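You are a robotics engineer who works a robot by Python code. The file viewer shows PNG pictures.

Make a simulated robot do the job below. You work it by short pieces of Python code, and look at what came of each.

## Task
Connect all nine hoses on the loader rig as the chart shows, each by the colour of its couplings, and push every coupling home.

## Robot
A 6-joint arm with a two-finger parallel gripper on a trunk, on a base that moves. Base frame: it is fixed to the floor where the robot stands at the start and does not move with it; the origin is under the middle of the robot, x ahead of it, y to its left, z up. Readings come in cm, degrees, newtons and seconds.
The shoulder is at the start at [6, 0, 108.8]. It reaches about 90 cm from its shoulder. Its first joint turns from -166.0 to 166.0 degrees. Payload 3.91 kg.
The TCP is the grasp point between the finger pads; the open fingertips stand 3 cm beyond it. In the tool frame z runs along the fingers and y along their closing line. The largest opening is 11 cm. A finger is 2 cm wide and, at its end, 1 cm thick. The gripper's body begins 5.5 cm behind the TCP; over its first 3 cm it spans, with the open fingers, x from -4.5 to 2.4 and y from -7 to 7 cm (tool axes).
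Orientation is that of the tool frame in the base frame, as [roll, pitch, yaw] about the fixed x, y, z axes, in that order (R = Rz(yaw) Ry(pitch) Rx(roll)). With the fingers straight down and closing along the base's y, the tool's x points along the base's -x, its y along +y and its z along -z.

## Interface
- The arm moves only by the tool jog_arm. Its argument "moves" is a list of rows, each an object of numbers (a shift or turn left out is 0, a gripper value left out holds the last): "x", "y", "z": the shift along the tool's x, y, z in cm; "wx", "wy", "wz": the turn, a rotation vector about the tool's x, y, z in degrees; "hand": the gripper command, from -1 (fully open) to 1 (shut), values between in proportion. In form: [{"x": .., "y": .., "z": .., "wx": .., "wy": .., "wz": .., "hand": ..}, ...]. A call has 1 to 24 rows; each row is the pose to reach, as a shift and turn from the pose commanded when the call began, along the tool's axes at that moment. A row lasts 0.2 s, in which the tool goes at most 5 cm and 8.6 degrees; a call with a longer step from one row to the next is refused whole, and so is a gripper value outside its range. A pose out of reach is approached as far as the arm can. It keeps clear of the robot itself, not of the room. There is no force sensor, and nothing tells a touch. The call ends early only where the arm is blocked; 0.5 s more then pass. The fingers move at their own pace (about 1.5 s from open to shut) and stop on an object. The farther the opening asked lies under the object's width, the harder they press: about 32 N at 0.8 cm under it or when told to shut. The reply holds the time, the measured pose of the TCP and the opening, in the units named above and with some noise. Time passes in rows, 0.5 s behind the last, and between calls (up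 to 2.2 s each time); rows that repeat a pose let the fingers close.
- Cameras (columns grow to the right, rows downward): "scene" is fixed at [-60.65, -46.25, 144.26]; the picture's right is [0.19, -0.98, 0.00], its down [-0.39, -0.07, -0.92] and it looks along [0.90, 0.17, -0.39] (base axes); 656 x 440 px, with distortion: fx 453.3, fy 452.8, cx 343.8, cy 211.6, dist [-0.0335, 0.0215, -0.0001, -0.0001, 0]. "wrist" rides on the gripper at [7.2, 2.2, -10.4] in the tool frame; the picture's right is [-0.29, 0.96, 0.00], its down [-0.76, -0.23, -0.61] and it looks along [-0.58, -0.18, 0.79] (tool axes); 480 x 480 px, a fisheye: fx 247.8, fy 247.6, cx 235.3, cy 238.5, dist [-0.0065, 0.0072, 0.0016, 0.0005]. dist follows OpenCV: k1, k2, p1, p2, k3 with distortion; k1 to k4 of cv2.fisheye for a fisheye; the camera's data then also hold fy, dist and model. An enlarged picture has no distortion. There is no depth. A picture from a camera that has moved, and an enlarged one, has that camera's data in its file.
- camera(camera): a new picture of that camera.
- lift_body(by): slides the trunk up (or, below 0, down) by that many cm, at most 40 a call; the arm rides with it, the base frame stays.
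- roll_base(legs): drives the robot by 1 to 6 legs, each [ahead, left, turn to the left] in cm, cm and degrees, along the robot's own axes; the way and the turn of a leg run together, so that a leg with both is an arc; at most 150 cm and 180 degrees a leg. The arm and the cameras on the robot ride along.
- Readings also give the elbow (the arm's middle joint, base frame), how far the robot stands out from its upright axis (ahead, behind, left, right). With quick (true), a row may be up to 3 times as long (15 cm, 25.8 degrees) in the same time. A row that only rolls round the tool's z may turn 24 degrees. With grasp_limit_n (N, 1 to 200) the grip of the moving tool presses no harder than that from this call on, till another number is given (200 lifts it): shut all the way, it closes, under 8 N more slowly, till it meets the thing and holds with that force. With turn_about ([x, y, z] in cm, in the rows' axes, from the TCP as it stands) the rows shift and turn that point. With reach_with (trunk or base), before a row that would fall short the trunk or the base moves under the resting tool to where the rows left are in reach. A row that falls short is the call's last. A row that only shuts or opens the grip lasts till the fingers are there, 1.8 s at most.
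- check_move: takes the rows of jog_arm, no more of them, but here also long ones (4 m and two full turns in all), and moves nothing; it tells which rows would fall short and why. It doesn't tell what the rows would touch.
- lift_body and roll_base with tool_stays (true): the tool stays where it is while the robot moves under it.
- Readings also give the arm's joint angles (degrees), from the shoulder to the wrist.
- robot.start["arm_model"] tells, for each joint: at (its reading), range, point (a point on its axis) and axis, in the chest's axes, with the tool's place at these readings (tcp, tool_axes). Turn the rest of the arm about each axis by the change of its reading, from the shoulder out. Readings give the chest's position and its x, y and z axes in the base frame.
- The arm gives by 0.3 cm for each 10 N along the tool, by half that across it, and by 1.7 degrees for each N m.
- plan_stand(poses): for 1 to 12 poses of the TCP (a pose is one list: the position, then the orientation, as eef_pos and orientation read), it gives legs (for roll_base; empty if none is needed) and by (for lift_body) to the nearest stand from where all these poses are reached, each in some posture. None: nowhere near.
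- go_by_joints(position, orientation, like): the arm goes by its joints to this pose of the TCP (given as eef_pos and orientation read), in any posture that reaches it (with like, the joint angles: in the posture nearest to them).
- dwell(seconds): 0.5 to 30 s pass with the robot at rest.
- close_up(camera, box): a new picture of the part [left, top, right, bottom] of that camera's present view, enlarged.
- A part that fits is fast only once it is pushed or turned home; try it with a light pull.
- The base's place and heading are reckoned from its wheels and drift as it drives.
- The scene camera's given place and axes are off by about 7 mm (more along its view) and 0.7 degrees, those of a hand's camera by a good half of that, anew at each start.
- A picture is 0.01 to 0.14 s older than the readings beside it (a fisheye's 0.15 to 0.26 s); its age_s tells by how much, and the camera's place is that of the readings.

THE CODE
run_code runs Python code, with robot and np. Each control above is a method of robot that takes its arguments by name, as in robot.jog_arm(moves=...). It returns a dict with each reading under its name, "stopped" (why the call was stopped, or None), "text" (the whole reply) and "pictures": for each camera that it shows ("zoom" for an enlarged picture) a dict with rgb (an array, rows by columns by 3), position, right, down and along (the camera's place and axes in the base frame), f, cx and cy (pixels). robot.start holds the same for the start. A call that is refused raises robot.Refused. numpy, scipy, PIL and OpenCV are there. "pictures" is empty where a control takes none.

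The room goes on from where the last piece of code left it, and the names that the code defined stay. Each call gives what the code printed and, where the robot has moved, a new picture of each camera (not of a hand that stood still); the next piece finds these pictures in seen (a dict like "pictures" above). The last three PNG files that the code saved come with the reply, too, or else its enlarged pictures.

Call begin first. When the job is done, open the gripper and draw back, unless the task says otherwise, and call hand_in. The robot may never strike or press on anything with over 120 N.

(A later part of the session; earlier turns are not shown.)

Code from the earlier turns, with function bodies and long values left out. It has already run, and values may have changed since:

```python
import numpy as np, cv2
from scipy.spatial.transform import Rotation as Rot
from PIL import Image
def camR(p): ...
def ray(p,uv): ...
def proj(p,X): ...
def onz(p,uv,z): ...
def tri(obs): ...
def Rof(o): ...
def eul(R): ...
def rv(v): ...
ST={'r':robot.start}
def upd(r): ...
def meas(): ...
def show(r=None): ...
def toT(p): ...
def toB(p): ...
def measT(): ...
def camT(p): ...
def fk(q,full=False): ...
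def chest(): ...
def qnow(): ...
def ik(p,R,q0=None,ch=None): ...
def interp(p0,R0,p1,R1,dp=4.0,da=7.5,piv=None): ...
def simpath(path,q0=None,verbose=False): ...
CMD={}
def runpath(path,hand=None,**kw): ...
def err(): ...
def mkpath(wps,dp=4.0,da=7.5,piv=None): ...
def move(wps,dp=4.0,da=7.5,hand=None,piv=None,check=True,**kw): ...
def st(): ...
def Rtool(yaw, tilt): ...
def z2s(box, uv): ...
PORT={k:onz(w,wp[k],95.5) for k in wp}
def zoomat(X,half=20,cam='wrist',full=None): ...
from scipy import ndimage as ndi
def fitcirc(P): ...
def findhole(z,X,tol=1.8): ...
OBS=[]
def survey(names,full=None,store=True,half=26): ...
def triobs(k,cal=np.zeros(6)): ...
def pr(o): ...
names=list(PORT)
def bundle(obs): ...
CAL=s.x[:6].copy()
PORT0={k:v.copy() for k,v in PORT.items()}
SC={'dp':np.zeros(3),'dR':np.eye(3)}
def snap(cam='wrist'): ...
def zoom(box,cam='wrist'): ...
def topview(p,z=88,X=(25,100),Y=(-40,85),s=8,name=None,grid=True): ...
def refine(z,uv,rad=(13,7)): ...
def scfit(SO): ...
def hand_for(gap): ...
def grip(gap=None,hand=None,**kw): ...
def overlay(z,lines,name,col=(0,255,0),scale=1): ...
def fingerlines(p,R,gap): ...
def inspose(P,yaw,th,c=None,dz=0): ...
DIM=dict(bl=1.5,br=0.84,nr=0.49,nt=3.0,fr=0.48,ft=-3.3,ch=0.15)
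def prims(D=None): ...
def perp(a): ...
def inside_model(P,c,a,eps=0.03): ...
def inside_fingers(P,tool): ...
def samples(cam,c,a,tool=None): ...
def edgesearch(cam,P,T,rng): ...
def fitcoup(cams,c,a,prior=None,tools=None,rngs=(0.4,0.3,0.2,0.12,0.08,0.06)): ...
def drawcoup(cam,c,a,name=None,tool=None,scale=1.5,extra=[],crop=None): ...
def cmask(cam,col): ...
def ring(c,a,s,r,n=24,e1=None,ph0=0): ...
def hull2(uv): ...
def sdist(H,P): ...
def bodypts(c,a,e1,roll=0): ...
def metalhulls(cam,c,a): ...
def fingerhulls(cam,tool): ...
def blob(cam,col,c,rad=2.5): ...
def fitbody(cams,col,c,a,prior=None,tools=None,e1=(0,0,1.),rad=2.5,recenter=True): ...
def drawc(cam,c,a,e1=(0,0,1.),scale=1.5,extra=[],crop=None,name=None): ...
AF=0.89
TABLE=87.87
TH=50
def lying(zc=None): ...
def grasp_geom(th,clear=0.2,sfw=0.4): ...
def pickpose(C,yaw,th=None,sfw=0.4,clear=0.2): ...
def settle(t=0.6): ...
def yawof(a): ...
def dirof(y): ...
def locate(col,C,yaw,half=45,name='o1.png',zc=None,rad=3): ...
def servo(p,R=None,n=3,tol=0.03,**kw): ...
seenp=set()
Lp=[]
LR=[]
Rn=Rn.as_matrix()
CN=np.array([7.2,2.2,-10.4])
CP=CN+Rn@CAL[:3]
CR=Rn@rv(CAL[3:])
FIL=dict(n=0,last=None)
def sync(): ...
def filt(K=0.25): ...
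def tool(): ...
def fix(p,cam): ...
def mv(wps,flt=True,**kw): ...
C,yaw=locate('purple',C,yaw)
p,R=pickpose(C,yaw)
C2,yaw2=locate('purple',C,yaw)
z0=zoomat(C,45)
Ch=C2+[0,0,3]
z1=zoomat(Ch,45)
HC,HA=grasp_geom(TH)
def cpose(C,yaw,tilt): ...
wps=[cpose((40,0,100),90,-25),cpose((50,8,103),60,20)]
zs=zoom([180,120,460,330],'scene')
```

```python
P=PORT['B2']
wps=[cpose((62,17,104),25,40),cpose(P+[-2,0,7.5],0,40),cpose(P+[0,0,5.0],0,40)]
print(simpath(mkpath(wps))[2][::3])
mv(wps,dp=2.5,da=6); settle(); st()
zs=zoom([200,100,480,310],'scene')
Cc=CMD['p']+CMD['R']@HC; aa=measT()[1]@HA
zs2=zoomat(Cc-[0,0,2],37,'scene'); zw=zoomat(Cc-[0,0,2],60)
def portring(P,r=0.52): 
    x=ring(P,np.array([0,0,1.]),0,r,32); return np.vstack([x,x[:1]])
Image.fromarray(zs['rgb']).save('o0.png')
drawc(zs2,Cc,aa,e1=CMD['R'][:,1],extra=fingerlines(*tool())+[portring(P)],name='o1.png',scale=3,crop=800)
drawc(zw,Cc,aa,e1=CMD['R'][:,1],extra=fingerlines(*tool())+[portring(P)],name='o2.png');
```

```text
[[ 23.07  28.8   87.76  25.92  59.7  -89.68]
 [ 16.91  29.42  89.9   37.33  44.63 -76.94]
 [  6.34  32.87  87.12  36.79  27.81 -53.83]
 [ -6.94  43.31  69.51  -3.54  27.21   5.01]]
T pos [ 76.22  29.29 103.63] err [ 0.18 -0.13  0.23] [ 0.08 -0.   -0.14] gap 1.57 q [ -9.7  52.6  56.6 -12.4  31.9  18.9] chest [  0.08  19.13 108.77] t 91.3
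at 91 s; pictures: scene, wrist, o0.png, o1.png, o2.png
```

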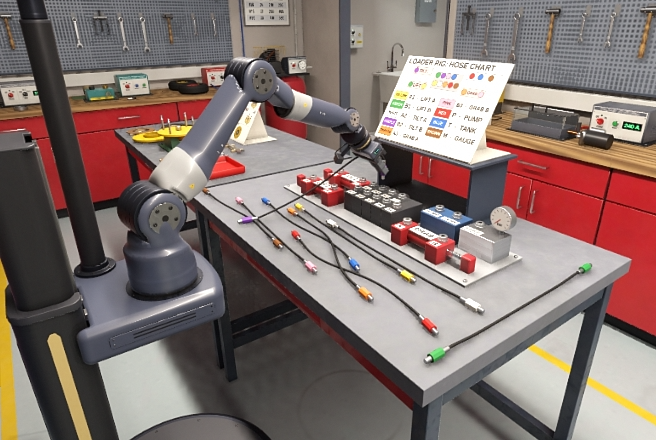

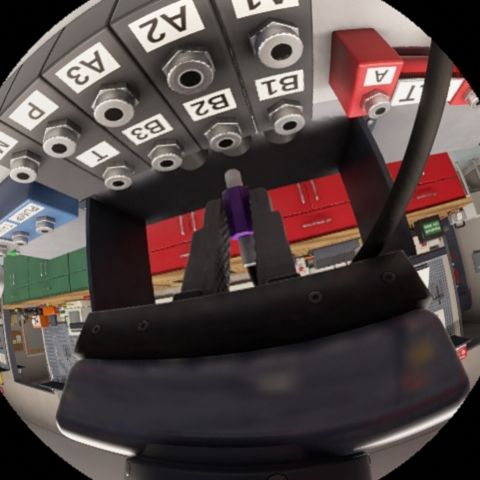

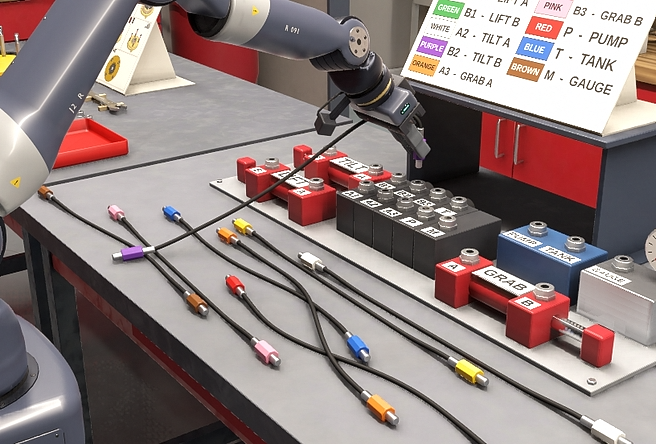

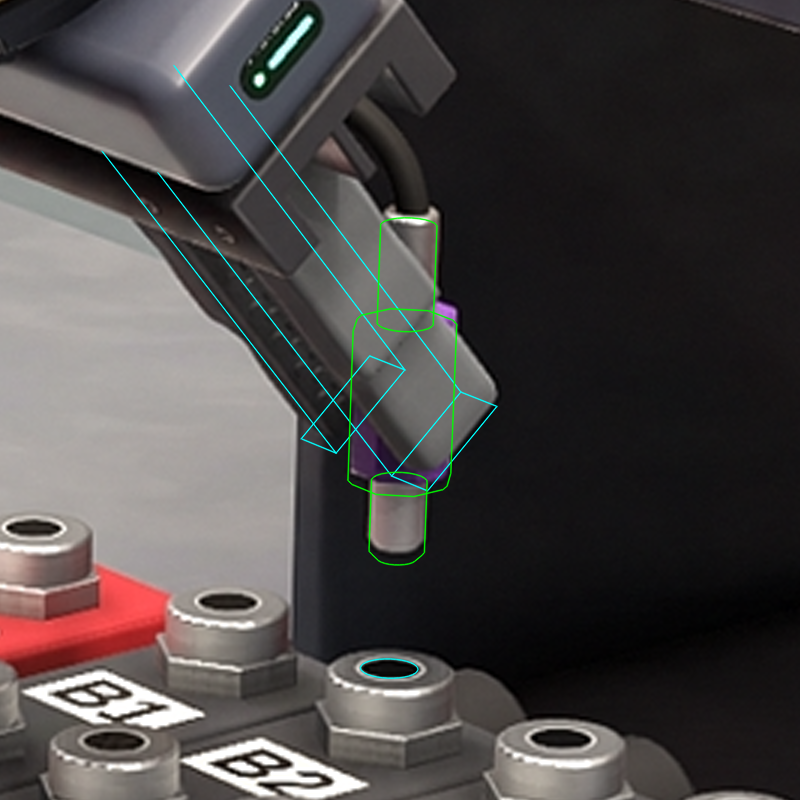

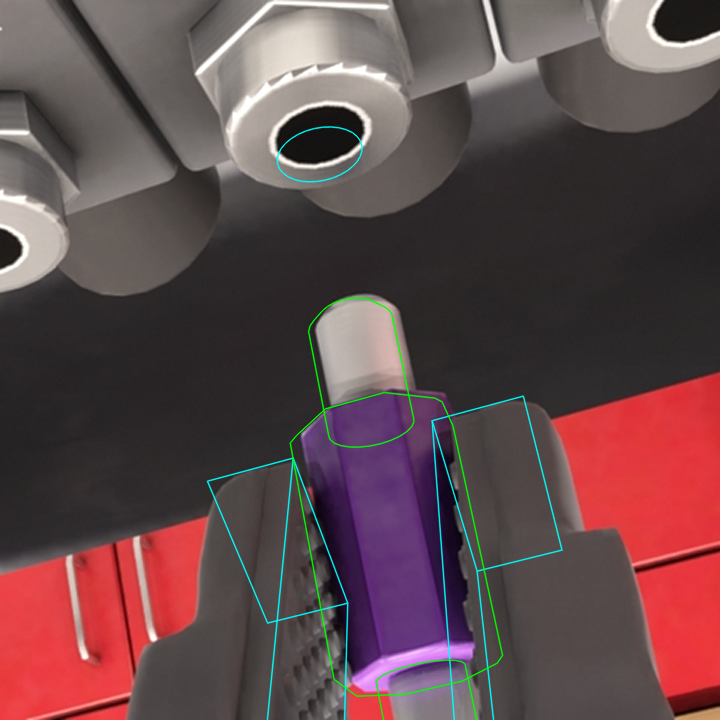

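```python
for dl in (1.05,):
    Rr=rv([0,0,dl])
    for k in names: print(k,(PORT0[k]-PORT0['A3'])@Rr)
Pv=np.array([PORT0[k][:2] for k in ['A1','A2','A3','P','M','B1','B2','B3','T']]); G=np.array([[0,9.2],[0,4.6],[0,0],[0,-4.6],[0,-9.2],[6.4,9.2],[6.4,4.6],[6.4,0],[6.4,-4.6]])
print(np.degrees(np.arctan2(PORT0['LIFTB'][0]-PORT0['GRABB'][0],PORT0['LIFTB'][1]-PORT0['GRABB'][1])),np.degrees(np.arctan2(PORT0['A1'][0]-PORT0['M'][0],PORT0['A1'][1]-PORT0['M'][1])))
```

```text
A1 [0.02 9.2  0.  ]
A2 [0.02 4.59 0.  ]
A3 [0. 0. 0.]
P [ 0.06 -4.62  0.  ]
M [ 0.03 -9.23  0.  ]
B1 [6.44 9.17 0.  ]
B2 [6.41 4.57 0.  ]
B3 [ 6.43 -0.04  0.  ]
T [ 6.45 -4.63  0.  ]
LIFTA [-3.56 17.5  -1.2 ]
LIFTB [-3.65 30.45 -1.2 ]
TILTA [ 8.43 17.47 -1.2 ]
TILTB [ 8.4  30.42 -1.2 ]
GRABA [ -3.59 -17.54  -1.2 ]
GRABB [ -3.64 -30.56  -1.2 ]
PUMP [  8.44 -18.28   0.  ]
TANK [  8.46 -24.89   0.  ]
GAUGE [  8.51 -32.67   0.  ]
-1.0550207773486906 -1.0788289102665816
at 91 s; pictures: none, as the robot has not moved
```

```python
RIG={'A1':(0,9.2,0),'A2':(0,4.6,0),'A3':(0,0,0),'P':(0,-4.6,0),'M':(0,-9.2,0),'B1':(6.4,9.2,0),'B2':(6.4,4.6,0),'B3':(6.4,0,0),'T':(6.4,-4.6,0),
'LIFTA':(-3.6,17.5,-1.2),'LIFTB':(-3.6,30.5,-1.2),'TILTA':(8.4,17.5,-1.2),'TILTB':(8.4,30.5,-1.2),'GRABA':(-3.6,-17.5,-1.2),'GRABB':(-3.6,-30.5,-1.2),'PUMP':(8.4,-18.25,0),'TANK':(8.4,-24.85,0),'GAUGE':(8.45,-32.62,0)}
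Rr=rv([0,0,1.06]); off=np.mean([PORT0[k]-Rr@np.array(RIG[k]) for k in names],0); print(off)
for k in names: PORT[k]=off+Rr@np.array(RIG[k],float)
DONE=set()
def findhole2(z,X,tol=1.0):
    # radial edge search for the dark disc, robust to a grey (reflecting) disc
    g=cv2.GaussianBlur(z['rgb'].astype(np.float32).mean(2),(0,0),0.8)
    s=0.02; n=int((tol+1.0)/s); ax=np.arange(-n,n+1)*s
    XX,YY=np.meshgrid(X[0]+ax,X[1]+ax,indexing='ij')
    uv=proj(z,np.c_[XX.ravel(),YY.ravel(),np.full(XX.size,X[2])]).astype(np.float32)
    im=cv2.remap(np.log(g+20),uv[:,0].reshape(XX.shape),uv[:,1].reshape(XX.shape),cv2.INTER_LINEAR,borderMode=cv2.BORDER_REPLICATE)
    ph=np.arange(48)*2*np.pi/48;m=int(tol/s);sc_=[]
    for t in ph:
        def sh(r):
            i,j=int(round(r*np.cos(t)/s)),int(round(r*np.sin(t)/s));return im[n+i-m:n+i+m+1,n+j-m:n+j+m+1]
        sc_.append(np.clip(sh(0.6)-sh(0.42),-0.3,0.6))
    sc_=np.mean(sc_,0);i,j=np.unravel_index(sc_.argmax(),sc_.shape);c=np.array([i-m,j-m])*s
    if sc_.max()<0.3: return None
    for it in range(2):
        rs=np.arange(0.38,0.66,0.005);pts=[]
        for t in ph:
            d=np.array([np.cos(t),np.sin(t)]);Q=(c+rs[:,None]*d)/s+n
            pr_=np.exp(ndi.map_coordinates(im,Q.T,order=1));lo=pr_[:6].mean();hi=pr_.max()
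            if hi-lo<30: continue
            k=np.argmax(pr_>lo+0.4*(hi-lo));pts.append(c+rs[k]*d)
        pts=np.array(pts)
        if len(pts)<24: return None
        for _ in range(3):
            cc,r,sd=fitcirc(pts);e=np.abs(np.linalg.norm(pts-cc,axis=1)-r);pts=pts[e<max(0.02,2*sd)]
        c=cc
    if sd>0.035 or len(pts)<22: return None
    return np.r_[X[:2]+c,X[2]],r,sd
def localize(keys=None,maxn=5,apply=True,verbose=True,tol=1.0):
    full=snap();o=full['position'];cand=[]
    for k in (keys or names):
        if k in DONE: continue
        uv=proj(full,PORT[k]);d=PORT[k]-o;el=np.degrees(np.arcsin(-d[2]/np.linalg.norm(d)))
        if np.hypot(uv[0]-235,uv[1]-238)<212 and uv[1]<285 and el>15 and (d@full['along'])/np.linalg.norm(d)>0.55: cand.append((np.linalg.norm(d),k))
    A=np.eye(3)/0.3**2;b=np.zeros(3);used=[]
    for dist,k in sorted(cand):
        if len(used)>=maxn: break
        z=zoomat(PORT[k],float(np.clip(248*2.3/dist,24,60)),full=full);h=findhole2(z,PORT[k],tol)
        if h is None: continue
        d=h[0]-o;L=np.linalg.norm(d);d/=L;M=(np.eye(3)-np.outer(d,d))/(0.015+0.001*L)**2
        A+=M;b+=M@(PORT[k]-h[0]);used.append((k,h,d))
    if not used: print('no holes');return None
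    dl=np.linalg.solve(A,b)
    if verbose: print('localize',dl,'sd',np.sqrt(np.diag(np.linalg.inv(A))),[(k,round(float(np.linalg.norm(np.cross(PORT[k]-h[0]-dl,d))),2),round(float(h[1]),2)) for k,h,d in used])
    if apply: CMD['p']=CMD['p']+dl;FIL['n']=20
    return dl
localize(maxn=6)
mv([cpose(P+[0,0,3.7],0,40)],dp=1,flt=False); settle(); st()
localize(maxn=6)
def look(P,col=None,c=None,a=None,half=50):
    p,R,g=tool();Cc=p+R@(HC if c is None else c);aa=R@(HA if a is None else a);mid=Cc+aa*2.2
    zs2=zoomat(mid,37,'scene'); zw=zoomat(mid,half)
    i1=drawc(zs2,Cc,aa,e1=R[:,1],extra=[portring(P)],scale=4,crop=1000)[280:]
    i2=drawc(zw,Cc,aa,e1=R[:,1],extra=[portring(P)])
    Image.fromarray(np.hstack([i1[:720,200:800],i2])).save('look.png')
    return zs2,zw
zs2,zw=look(PORT['B2'])
```

```text
[71.7  24.78 96.4 ]
localize [ 0.08 -0.08  0.21] sd [0.03 0.01 0.03] [('A1', 0.02, 0.53), ('A2', 0.02, 0.53), ('A3', 0.02, 0.53), ('P', 0.03, 0.53), ('B1', 0.03, 0.53), ('B2', 0.02, 0.53)]
T pos [ 75.79  29.52 102.19] err [-0.2   0.03  0.16] [0.15 0.1  0.23] gap 1.57 q [ -9.9  53.5  57.9 -12.8  29.7  19.2] chest [  0.08  19.13 108.77] t 92.8
localize [-0.13  0.08 -0.03] sd [0.03 0.01 0.02] [('A2', 0.01, 0.54), ('A1', 0.01, 0.54), ('A3', 0.01, 0.55), ('P', 0.01, 0.55), ('B2', 0.01, 0.55), ('B1', 0.01, 0.54)]
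at 93 s; pictures: scene, wrist, look.png
```

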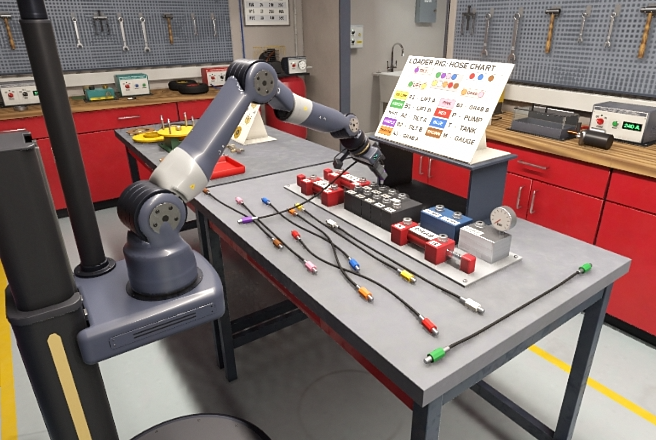

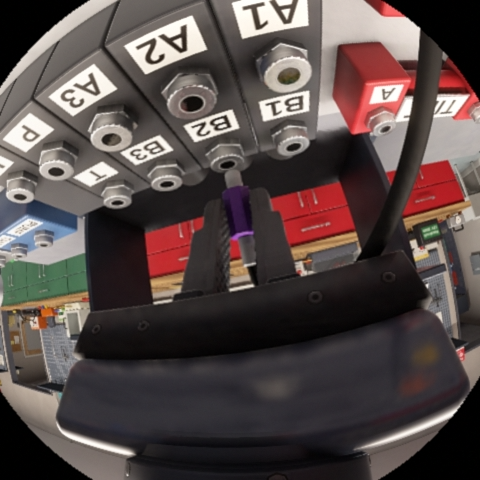

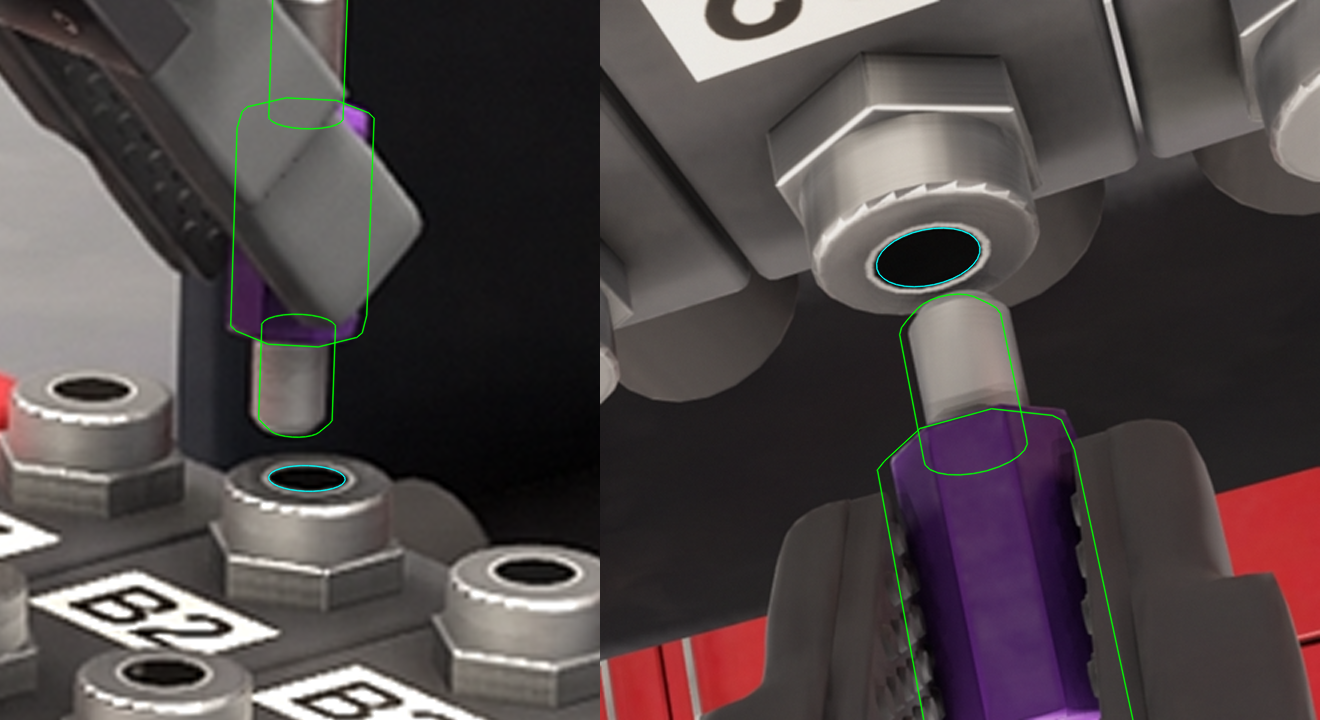

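```python
HC0,HA0=grasp_geom(TH); HC0=HC0+[0,0.08,0]
def inhand(zs,zw,c0=None,a0=None,rngs=(0.14,0.1,0.07,0.05),ws=1.0):
    p,R,g=zw['tool'];c0=HC0 if c0 is None else c0;a0=HA0 if a0 is None else a0
    def prior(c,a):
        ct=R.T@(c-p);at=R.T@a
        return np.r_[(ct-HC0)/[0.15,0.05,0.15],(at-HA0)/[0.05,0.015,0.05]]
    cams=[zw]+([zs] if zs is not None else [])
    c,a,q=fitcoup(cams,p+R@c0,R@a0,prior=prior,tools=[zw['tool']]*len(cams),rngs=rngs)
    ct,at=R.T@(c-p),R.T@a
    print('inhand',ct-HC0,'pitch',round(float(np.degrees(np.arctan2(at[2],at[0]))),1),'side',round(float(np.degrees(at[1])),1),q)
    return ct,at
def showlook(zs,zw,P,c,a,name='look.png'):
    p,R,g=zw['tool'];Cc=p+R@c;aa=R@a
    i1=drawc(zs,Cc,aa,e1=R[:,1],extra=[portring(P)],scale=4,crop=1000)[230:950,200:800]
    i2=drawc(zw,Cc,aa,e1=R[:,1],extra=[portring(P)])
    Image.fromarray(np.hstack([i1,i2])).save(name)
    tip=Cc+aa*DIM['nt']; print('tip-port',tip-P,'axis',aa)
HC,HA=inhand(zs2,zw); showlook(zs2,zw,PORT['B2'],HC,HA)
```

```text
inhand [ 0.    0.01 -0.02] pitch 49.1 side 0.3 [(31, 49), (33, 36)]
tip-port [-0.22  0.2   0.74] axis [-0.02  0.01 -1.  ]
at 93 s; pictures: look.png
```

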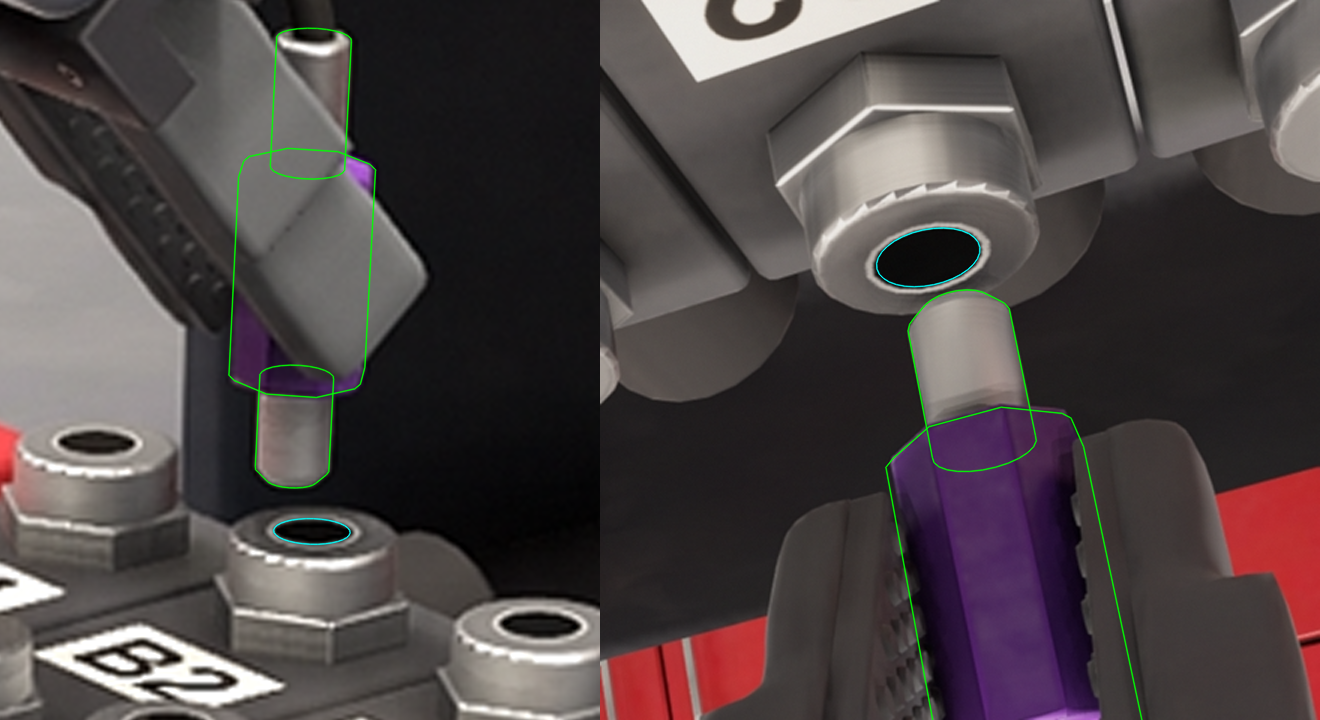

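```python
def alignpose(P,h,upright=True):
    R=measT()[1]; a=R@HA; R1=CMD['R']
    if upright:
        w=np.cross(a,[0,0,-1.]); R1=Rot.from_rotvec(w).as_matrix()@CMD['R']; R=Rot.from_rotvec(w).as_matrix()@R
    return np.array(P)+[0,0,h]-R@(HC+HA*DIM['nt']),R1
def tipnow():
    p,R,g=tool(); return p+R@(HC+HA*DIM['nt'])
P=PORT['B2']
mv([alignpose(P,0.3)],dp=1,flt=False); settle(); localize(maxn=4); print(tipnow()-P, measT()[1]@HA)
zs2,zw=look(P); HC,HA=inhand(zs2,zw,HC,HA); showlook(zs2,zw,P,HC,HA)
```

```text
localize [-0.02  0.03 -0.05] sd [0.03 0.02 0.03] [('A2', 0.01, 0.54), ('A1', 0.01, 0.54), ('A3', 0.01, 0.55), ('P', 0.02, 0.55)]
[-0.    0.02  0.26] [ 0. -0. -1.]
inhand [ 0.03  0.01 -0.06] pitch 49.1 side 0.2 [(33, 53), (31, 35)]
tip-port [-0.04  0.02  0.27] axis [ 0.01 -0.   -1.  ]
at 94 s; pictures: scene, wrist, look.png
```

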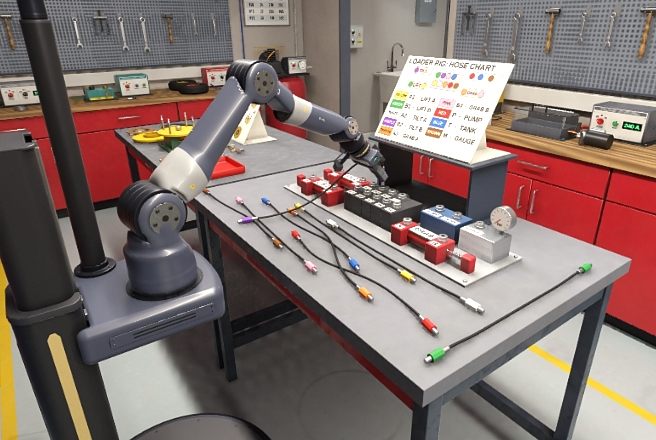

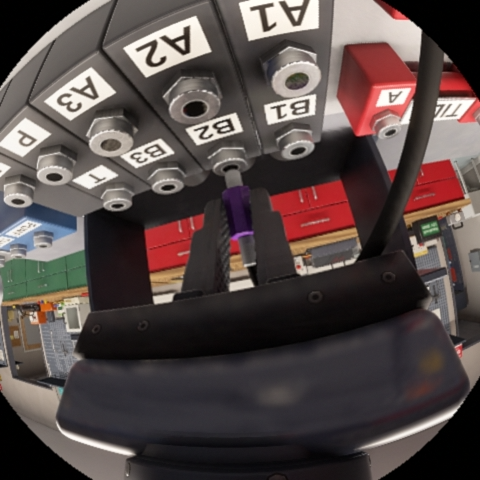

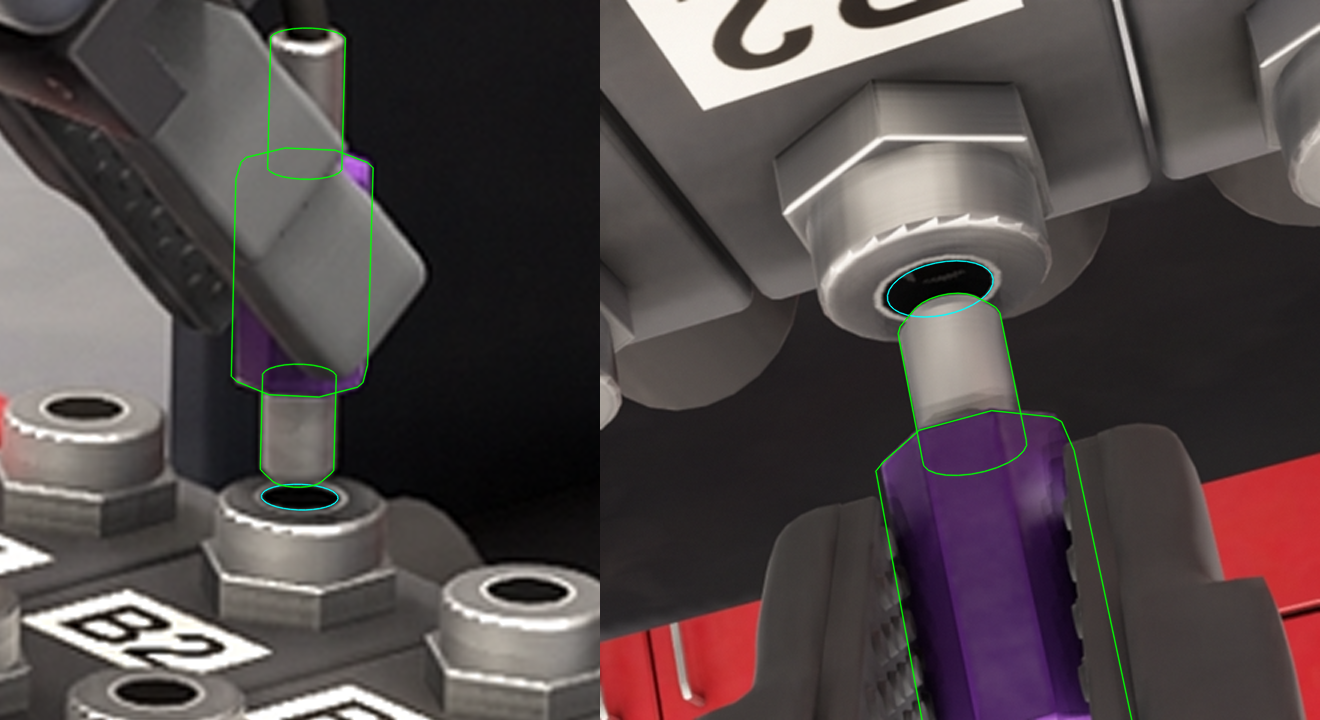

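```python
ims=[]
for h in (-0.4,-0.9,-1.3):
    mv([alignpose(P,h,False)],dp=0.3,flt=False); settle(0.5)
    d=localize(keys=['A1','A2','A3','P','B1','B3'],maxn=3,apply=False); print(h,err())
    ims.append(zoomat(P+[0,0,1],45)['rgb'])
Image.fromarray(np.hstack(ims)).save('o1.png')
zs2,zw=look(P)
```

```text
localize [-0.06 -0.03  0.06] sd [0.04 0.02 0.03] [('A2', 0.0, 0.54), ('A1', 0.01, 0.54), ('A3', 0.01, 0.54)]
-0.4 (array([-0.06, -0.06,  0.07]), array([ 0.21, -0.35,  0.31]))
localize [-0.04 -0.01  0.2 ] sd [0.04 0.02 0.03] [('A2', 0.0, 0.53), ('A1', 0.01, 0.53), ('A3', 0.01, 0.53)]
-0.9 (array([0.03, 0.09, 0.04]), array([ 0.21, -0.35,  0.31]))
localize [-0.08 -0.03  0.43] sd [0.04 0.02 0.03] [('A2', 0.01, 0.51), ('A1', 0.01, 0.51), ('A3', 0.0, 0.51)]
-1.3 (array([ 0.07, -0.04,  0.31]), array([ 0.28, -0.85,  0.27]))
at 98 s; pictures: scene, wrist, o1.png, look.png
```

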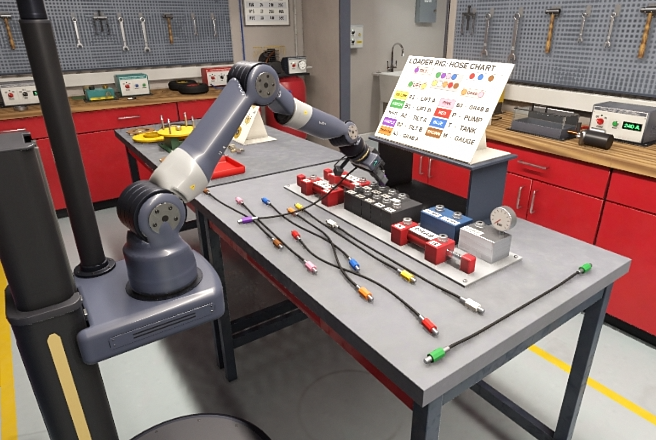

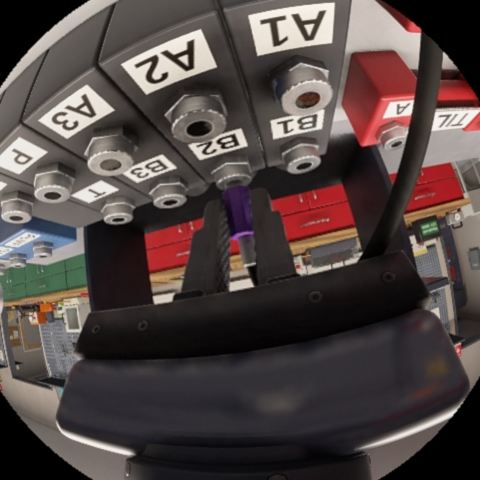

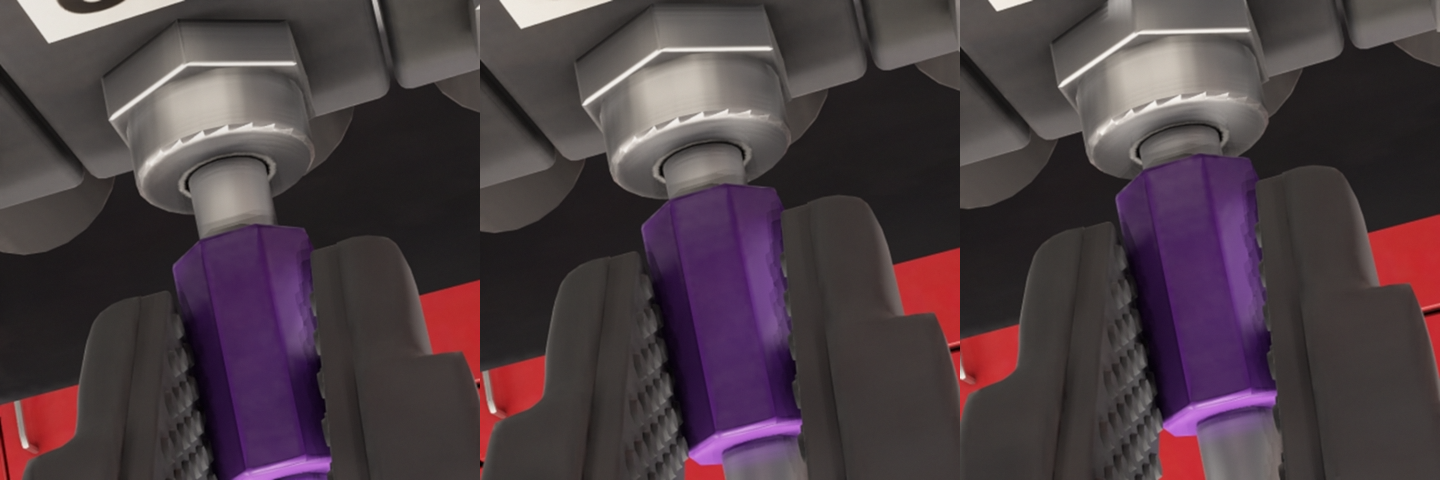

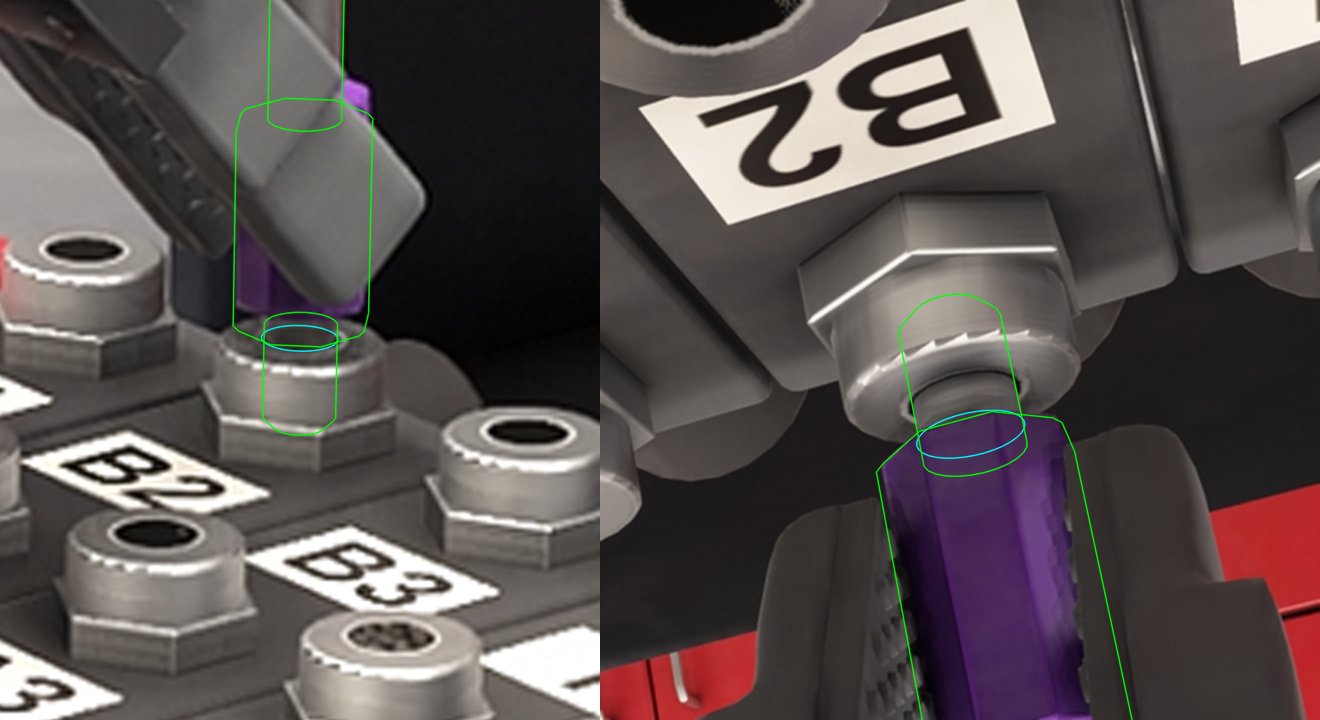

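```python
ims=[]
for h in (-1.6,-1.9,-2.2):
    mv([alignpose(P,h,False)],dp=0.3,flt=False); settle(0.5)
    d=localize(keys=['A1','A2','A3','P','B1','B3'],maxn=3,apply=False,tol=1.3); print(h,err(),ST['r']['finger_gap'])
    ims.append(zoomat(P+[0,0,1],45)['rgb'])
Image.fromarray(np.hstack(ims)).save('o1.png')
zs2,zw=look(P)
```

```text
localize [-0.03 -0.01  0.68] sd [0.04 0.02 0.03] [('A2', 0.01, 0.49), ('A1', 0.01, 0.49), ('A3', 0.0, 0.49)]
-1.6 (array([-0.06,  0.01,  0.67]), array([ 0.21, -0.85,  0.21])) 1.57
localize [-0.04 -0.01  0.58] sd [0.04 0.02 0.03] [('A2', 0.01, 0.49), ('A1', 0.01, 0.49), ('A3', 0.0, 0.49)]
-1.9 (array([-0.08,  0.  ,  0.56]), array([ 0.13, -0.95,  0.14])) 1.57
localize [-0.04 -0.04  0.78] sd [0.03 0.02 0.03] [('A2', 0.01, 0.47), ('A1', 0.01, 0.47), ('A3', 0.0, 0.47)]
-2.2 (array([-0.06, -0.03,  0.79]), array([ 0.36, -1.15,  0.34])) 1.57
at 101 s; pictures: scene, wrist, o1.png, look.png
```

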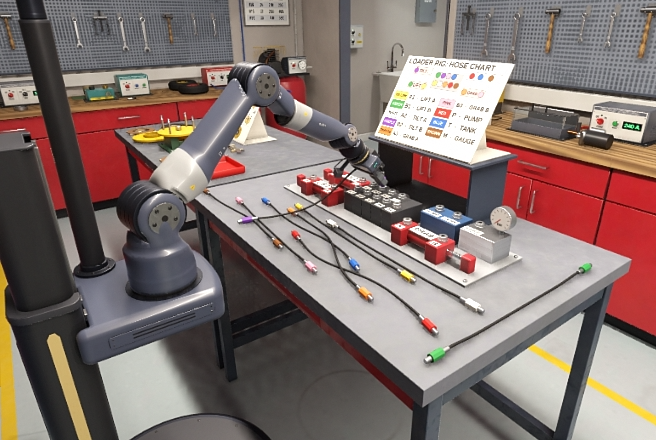

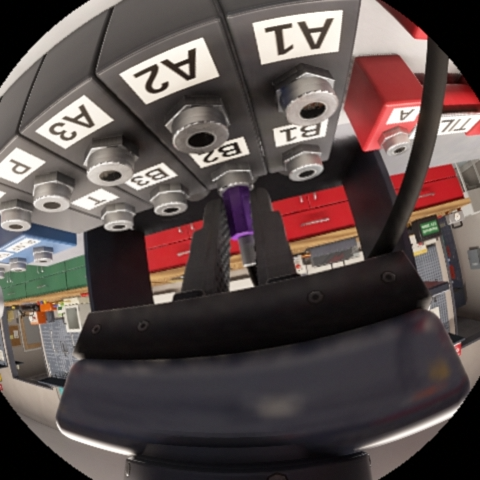

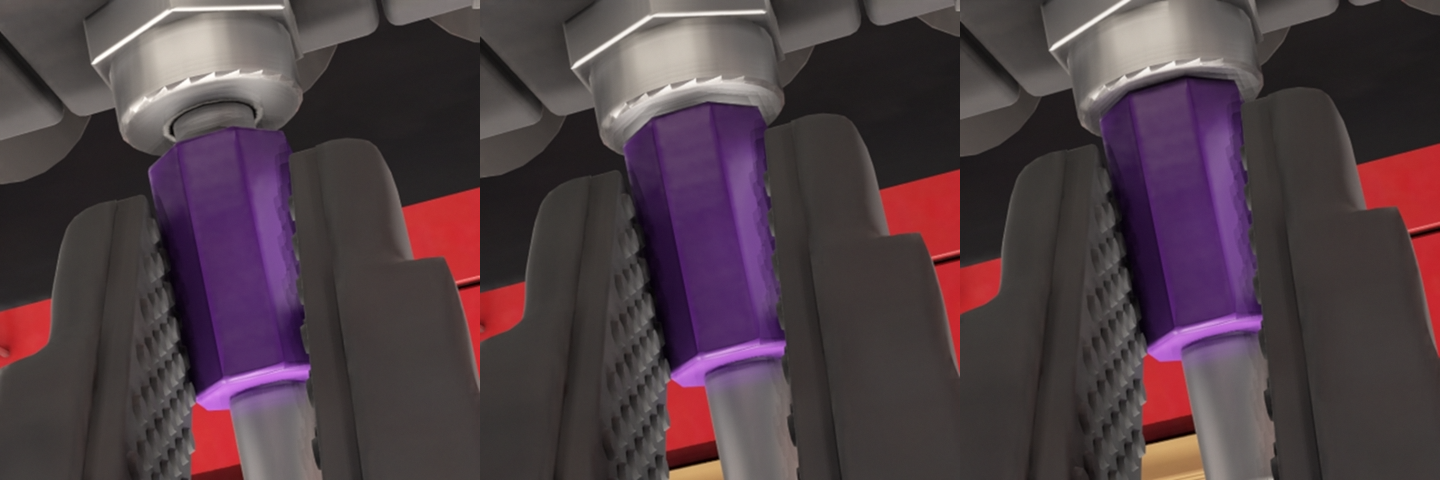

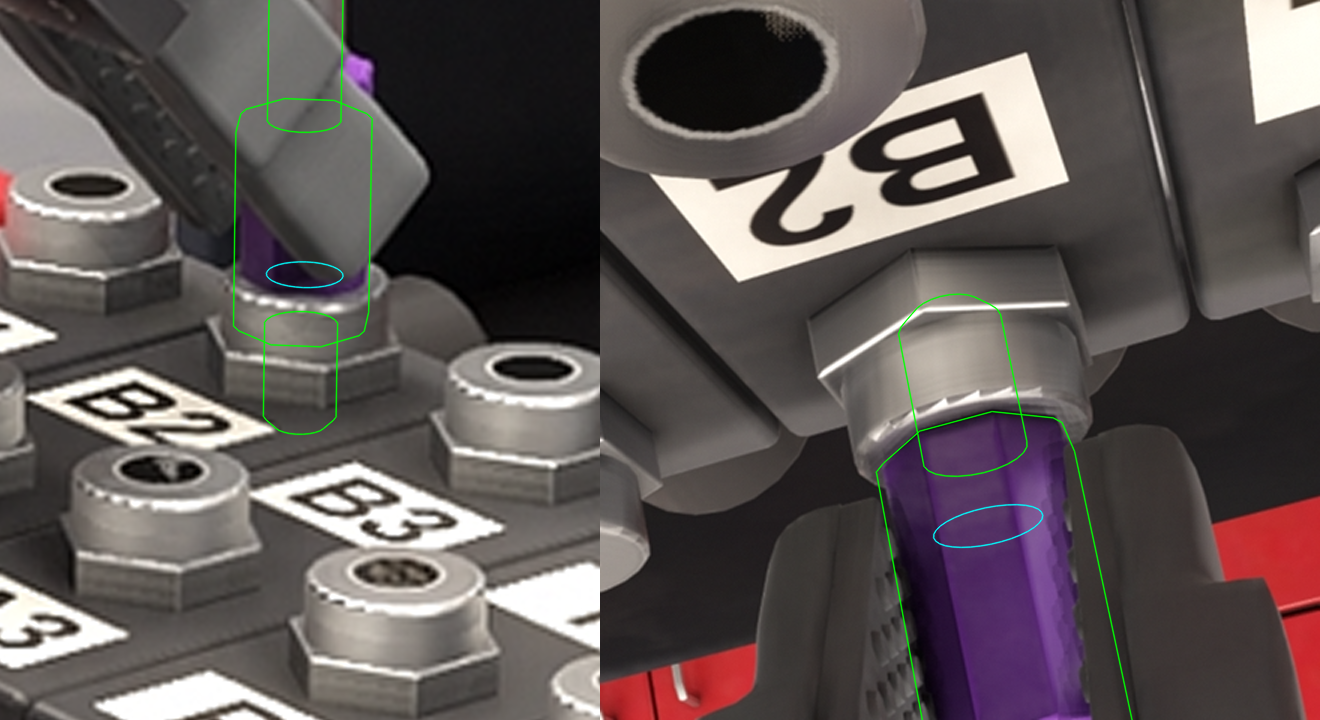

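```python
ims=[]
for h in (-2.45,-1.45,-1.0,-1.45):
    mv([alignpose(P,h,False)],dp=0.3,flt=False); settle(0.5)
    d=localize(keys=['A1','A2','A3','P','B1','B3'],maxn=3,apply=False,tol=1.4); print(h,'depth',h+d[2],err(),ST['r']['finger_gap'])
    ims.append(zoomat(P+[0,0,1],45)['rgb'])
Image.fromarray(np.hstack(ims)).save('o1.png')
```

```text
localize [-0.03 -0.02  1.03] sd [0.03 0.02 0.03] [('A2', 0.01, 0.45), ('A1', 0.01, 0.45), ('A3', 0.0, 0.45)]
-2.45 depth -1.4243068688768896 (array([-0.06, -0.01,  1.04]), array([ 0.36, -1.35,  0.24])) 1.57
localize [ 0.05 -0.01  0.07] sd [0.04 0.02 0.03] [('A2', 0.01, 0.54), ('A1', 0.0, 0.53), ('A3', 0.01, 0.54)]
-1.45 depth -1.3811235453161583 (array([0.03, 0.  , 0.08]), array([ 0.13, -0.35,  0.14])) 1.57
localize [ 0.02 -0.02 -0.39] sd [0.04 0.02 0.03] [('A2', 0.0, 0.58), ('A1', 0.0, 0.58), ('A3', 0.01, 0.58)]
-1.0 depth -1.3854378208807097 (array([-0.  ,  0.08, -0.35]), array([0.13, 0.55, 0.14])) 1.57
localize [-0.05 -0.01  0.03] sd [0.04 0.02 0.03] [('A2', 0.01, 0.54), ('A1', 0.01, 0.54), ('A3', 0.0, 0.54)]
-1.45 depth -1.4211338648008853 (array([-0.09,  0.08,  0.07]), array([0.05, 0.45, 0.18])) 1.57
at 106 s; pictures: scene, wrist, o1.png
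```

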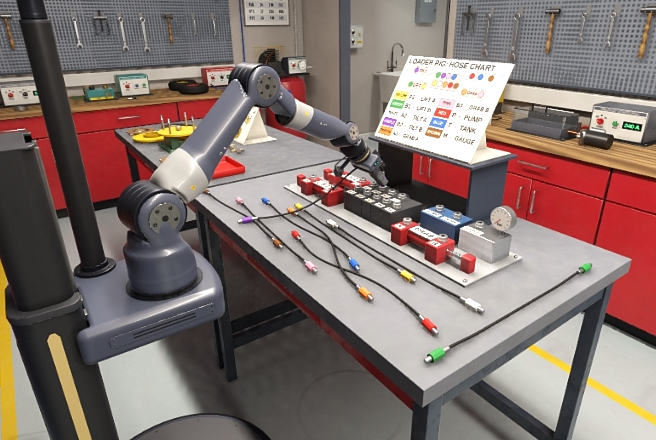

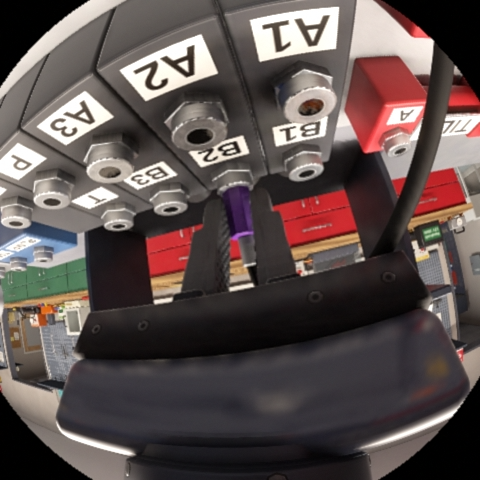

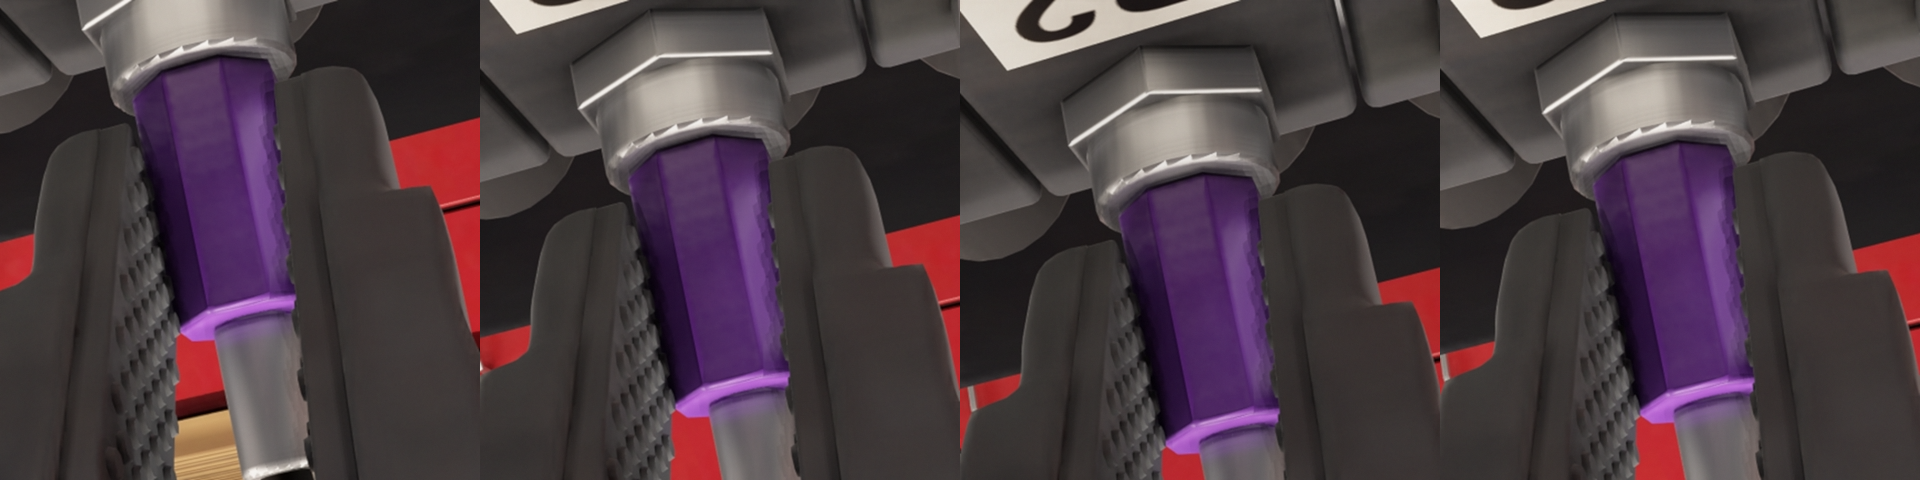

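```python
DONE.add('B2')
grip(3.4); settle(0.5)
R=CMD['R']
mv([(CMD['p']-R[:,2]*3+[-1.5,0,0],None)],dp=1.5); st()
z1=zoom([300,120,420,210],'scene'); w1=snap()
mv([(CMD['p']+[-4,-4,3],None)],dp=1.5); st()
z2=zoom([280,110,420,215],'scene')
Image.fromarray(np.hstack([z1['rgb'][:440],z2['rgb'][:440]])).save('o1.png');Image.fromarray(w1['rgb']).save('o2.png')
```

```text
T pos [ 72.67  29.34 101.96] err [ 0.05 -0.07 -0.07] [0. 0. 0.] gap 3.38 q [-10.4  48.6  67.9 -18.4  23.7  25. ] chest [  0.02  19.06 108.84] t 107.9
T pos [ 68.87  25.33 105.13] err [ 0.19 -0.05  0.08] [0. 0. 0.] gap 3.38 q [ -6.8  40.1  77.3 -13.3  22.   17.6] chest [  0.01  19.05 108.84] t 109.6
at 110 s; pictures: scene, wrist, o1.png, o2.png
```

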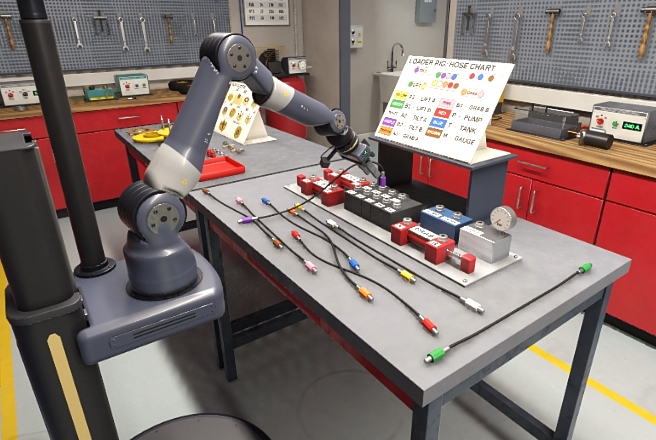

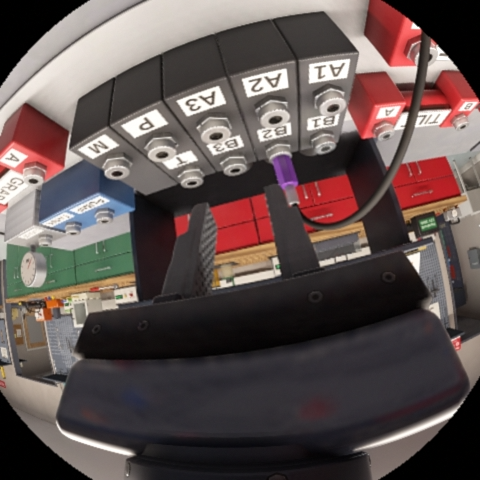

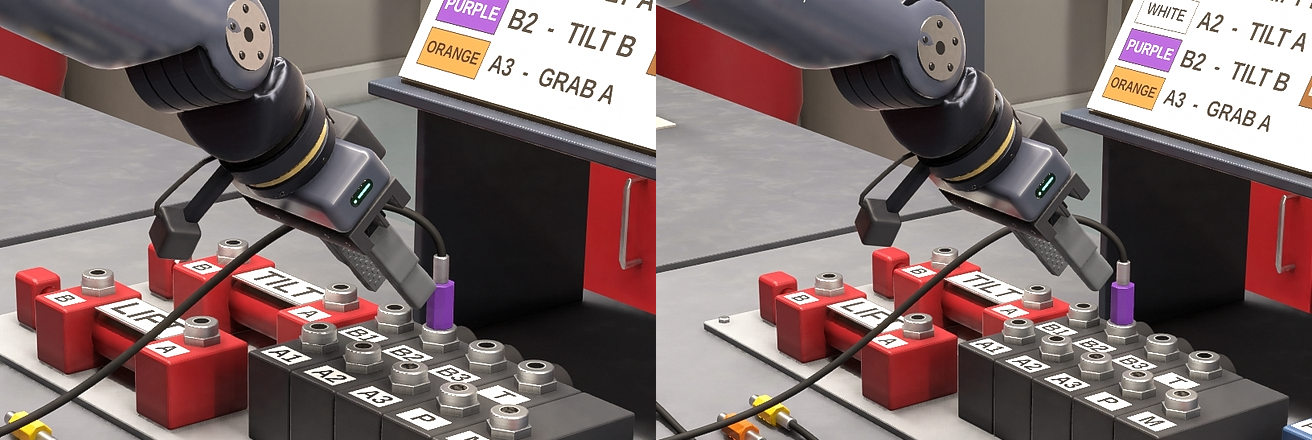

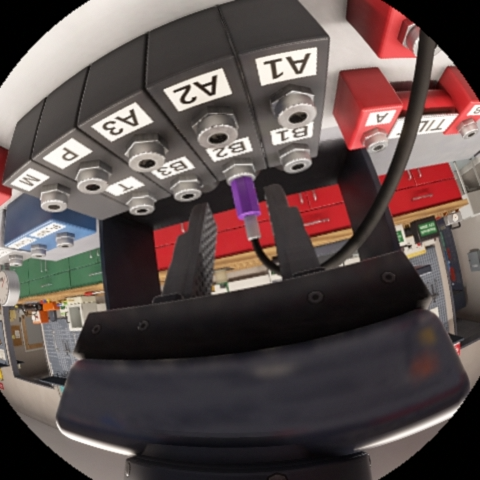

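```python
mv([(CMD['p']+[-5,-2,8],None),((50,32,116),Rtool(0,-10))]); settle(); st()
sc=snap('scene'); C=onz(sc,(246,220),TABLE+AF); print(C)
zs=zoomat(C+[3,0,0],37,'scene'); zw=zoomat(C,40)
c,a,q=fitbody([zw,zs],'purple',C,dirof(170),rad=4); print(c,a,q,yawof(a))
Image.fromarray(np.hstack([drawc(zs,c,a)[:660],drawc(zw,c,a)[:660]])).save('o1.png')
```

```text
T pos [ 49.96  31.82 115.84] err [-0.03 -0.14 -0.12] [0. 0. 0.] gap 3.38 q [-14.6  30.5  63.9   2.6  95.2  14.8] chest [ -0.02  19.07 108.84] t 113.1
[37.32 46.39 88.76]
[37.4  45.82 88.97] [-0.96  0.27 -0.06] [0.029, 0.021] 164.09578268358194
at 113 s; pictures: scene, wrist, o1.png
```

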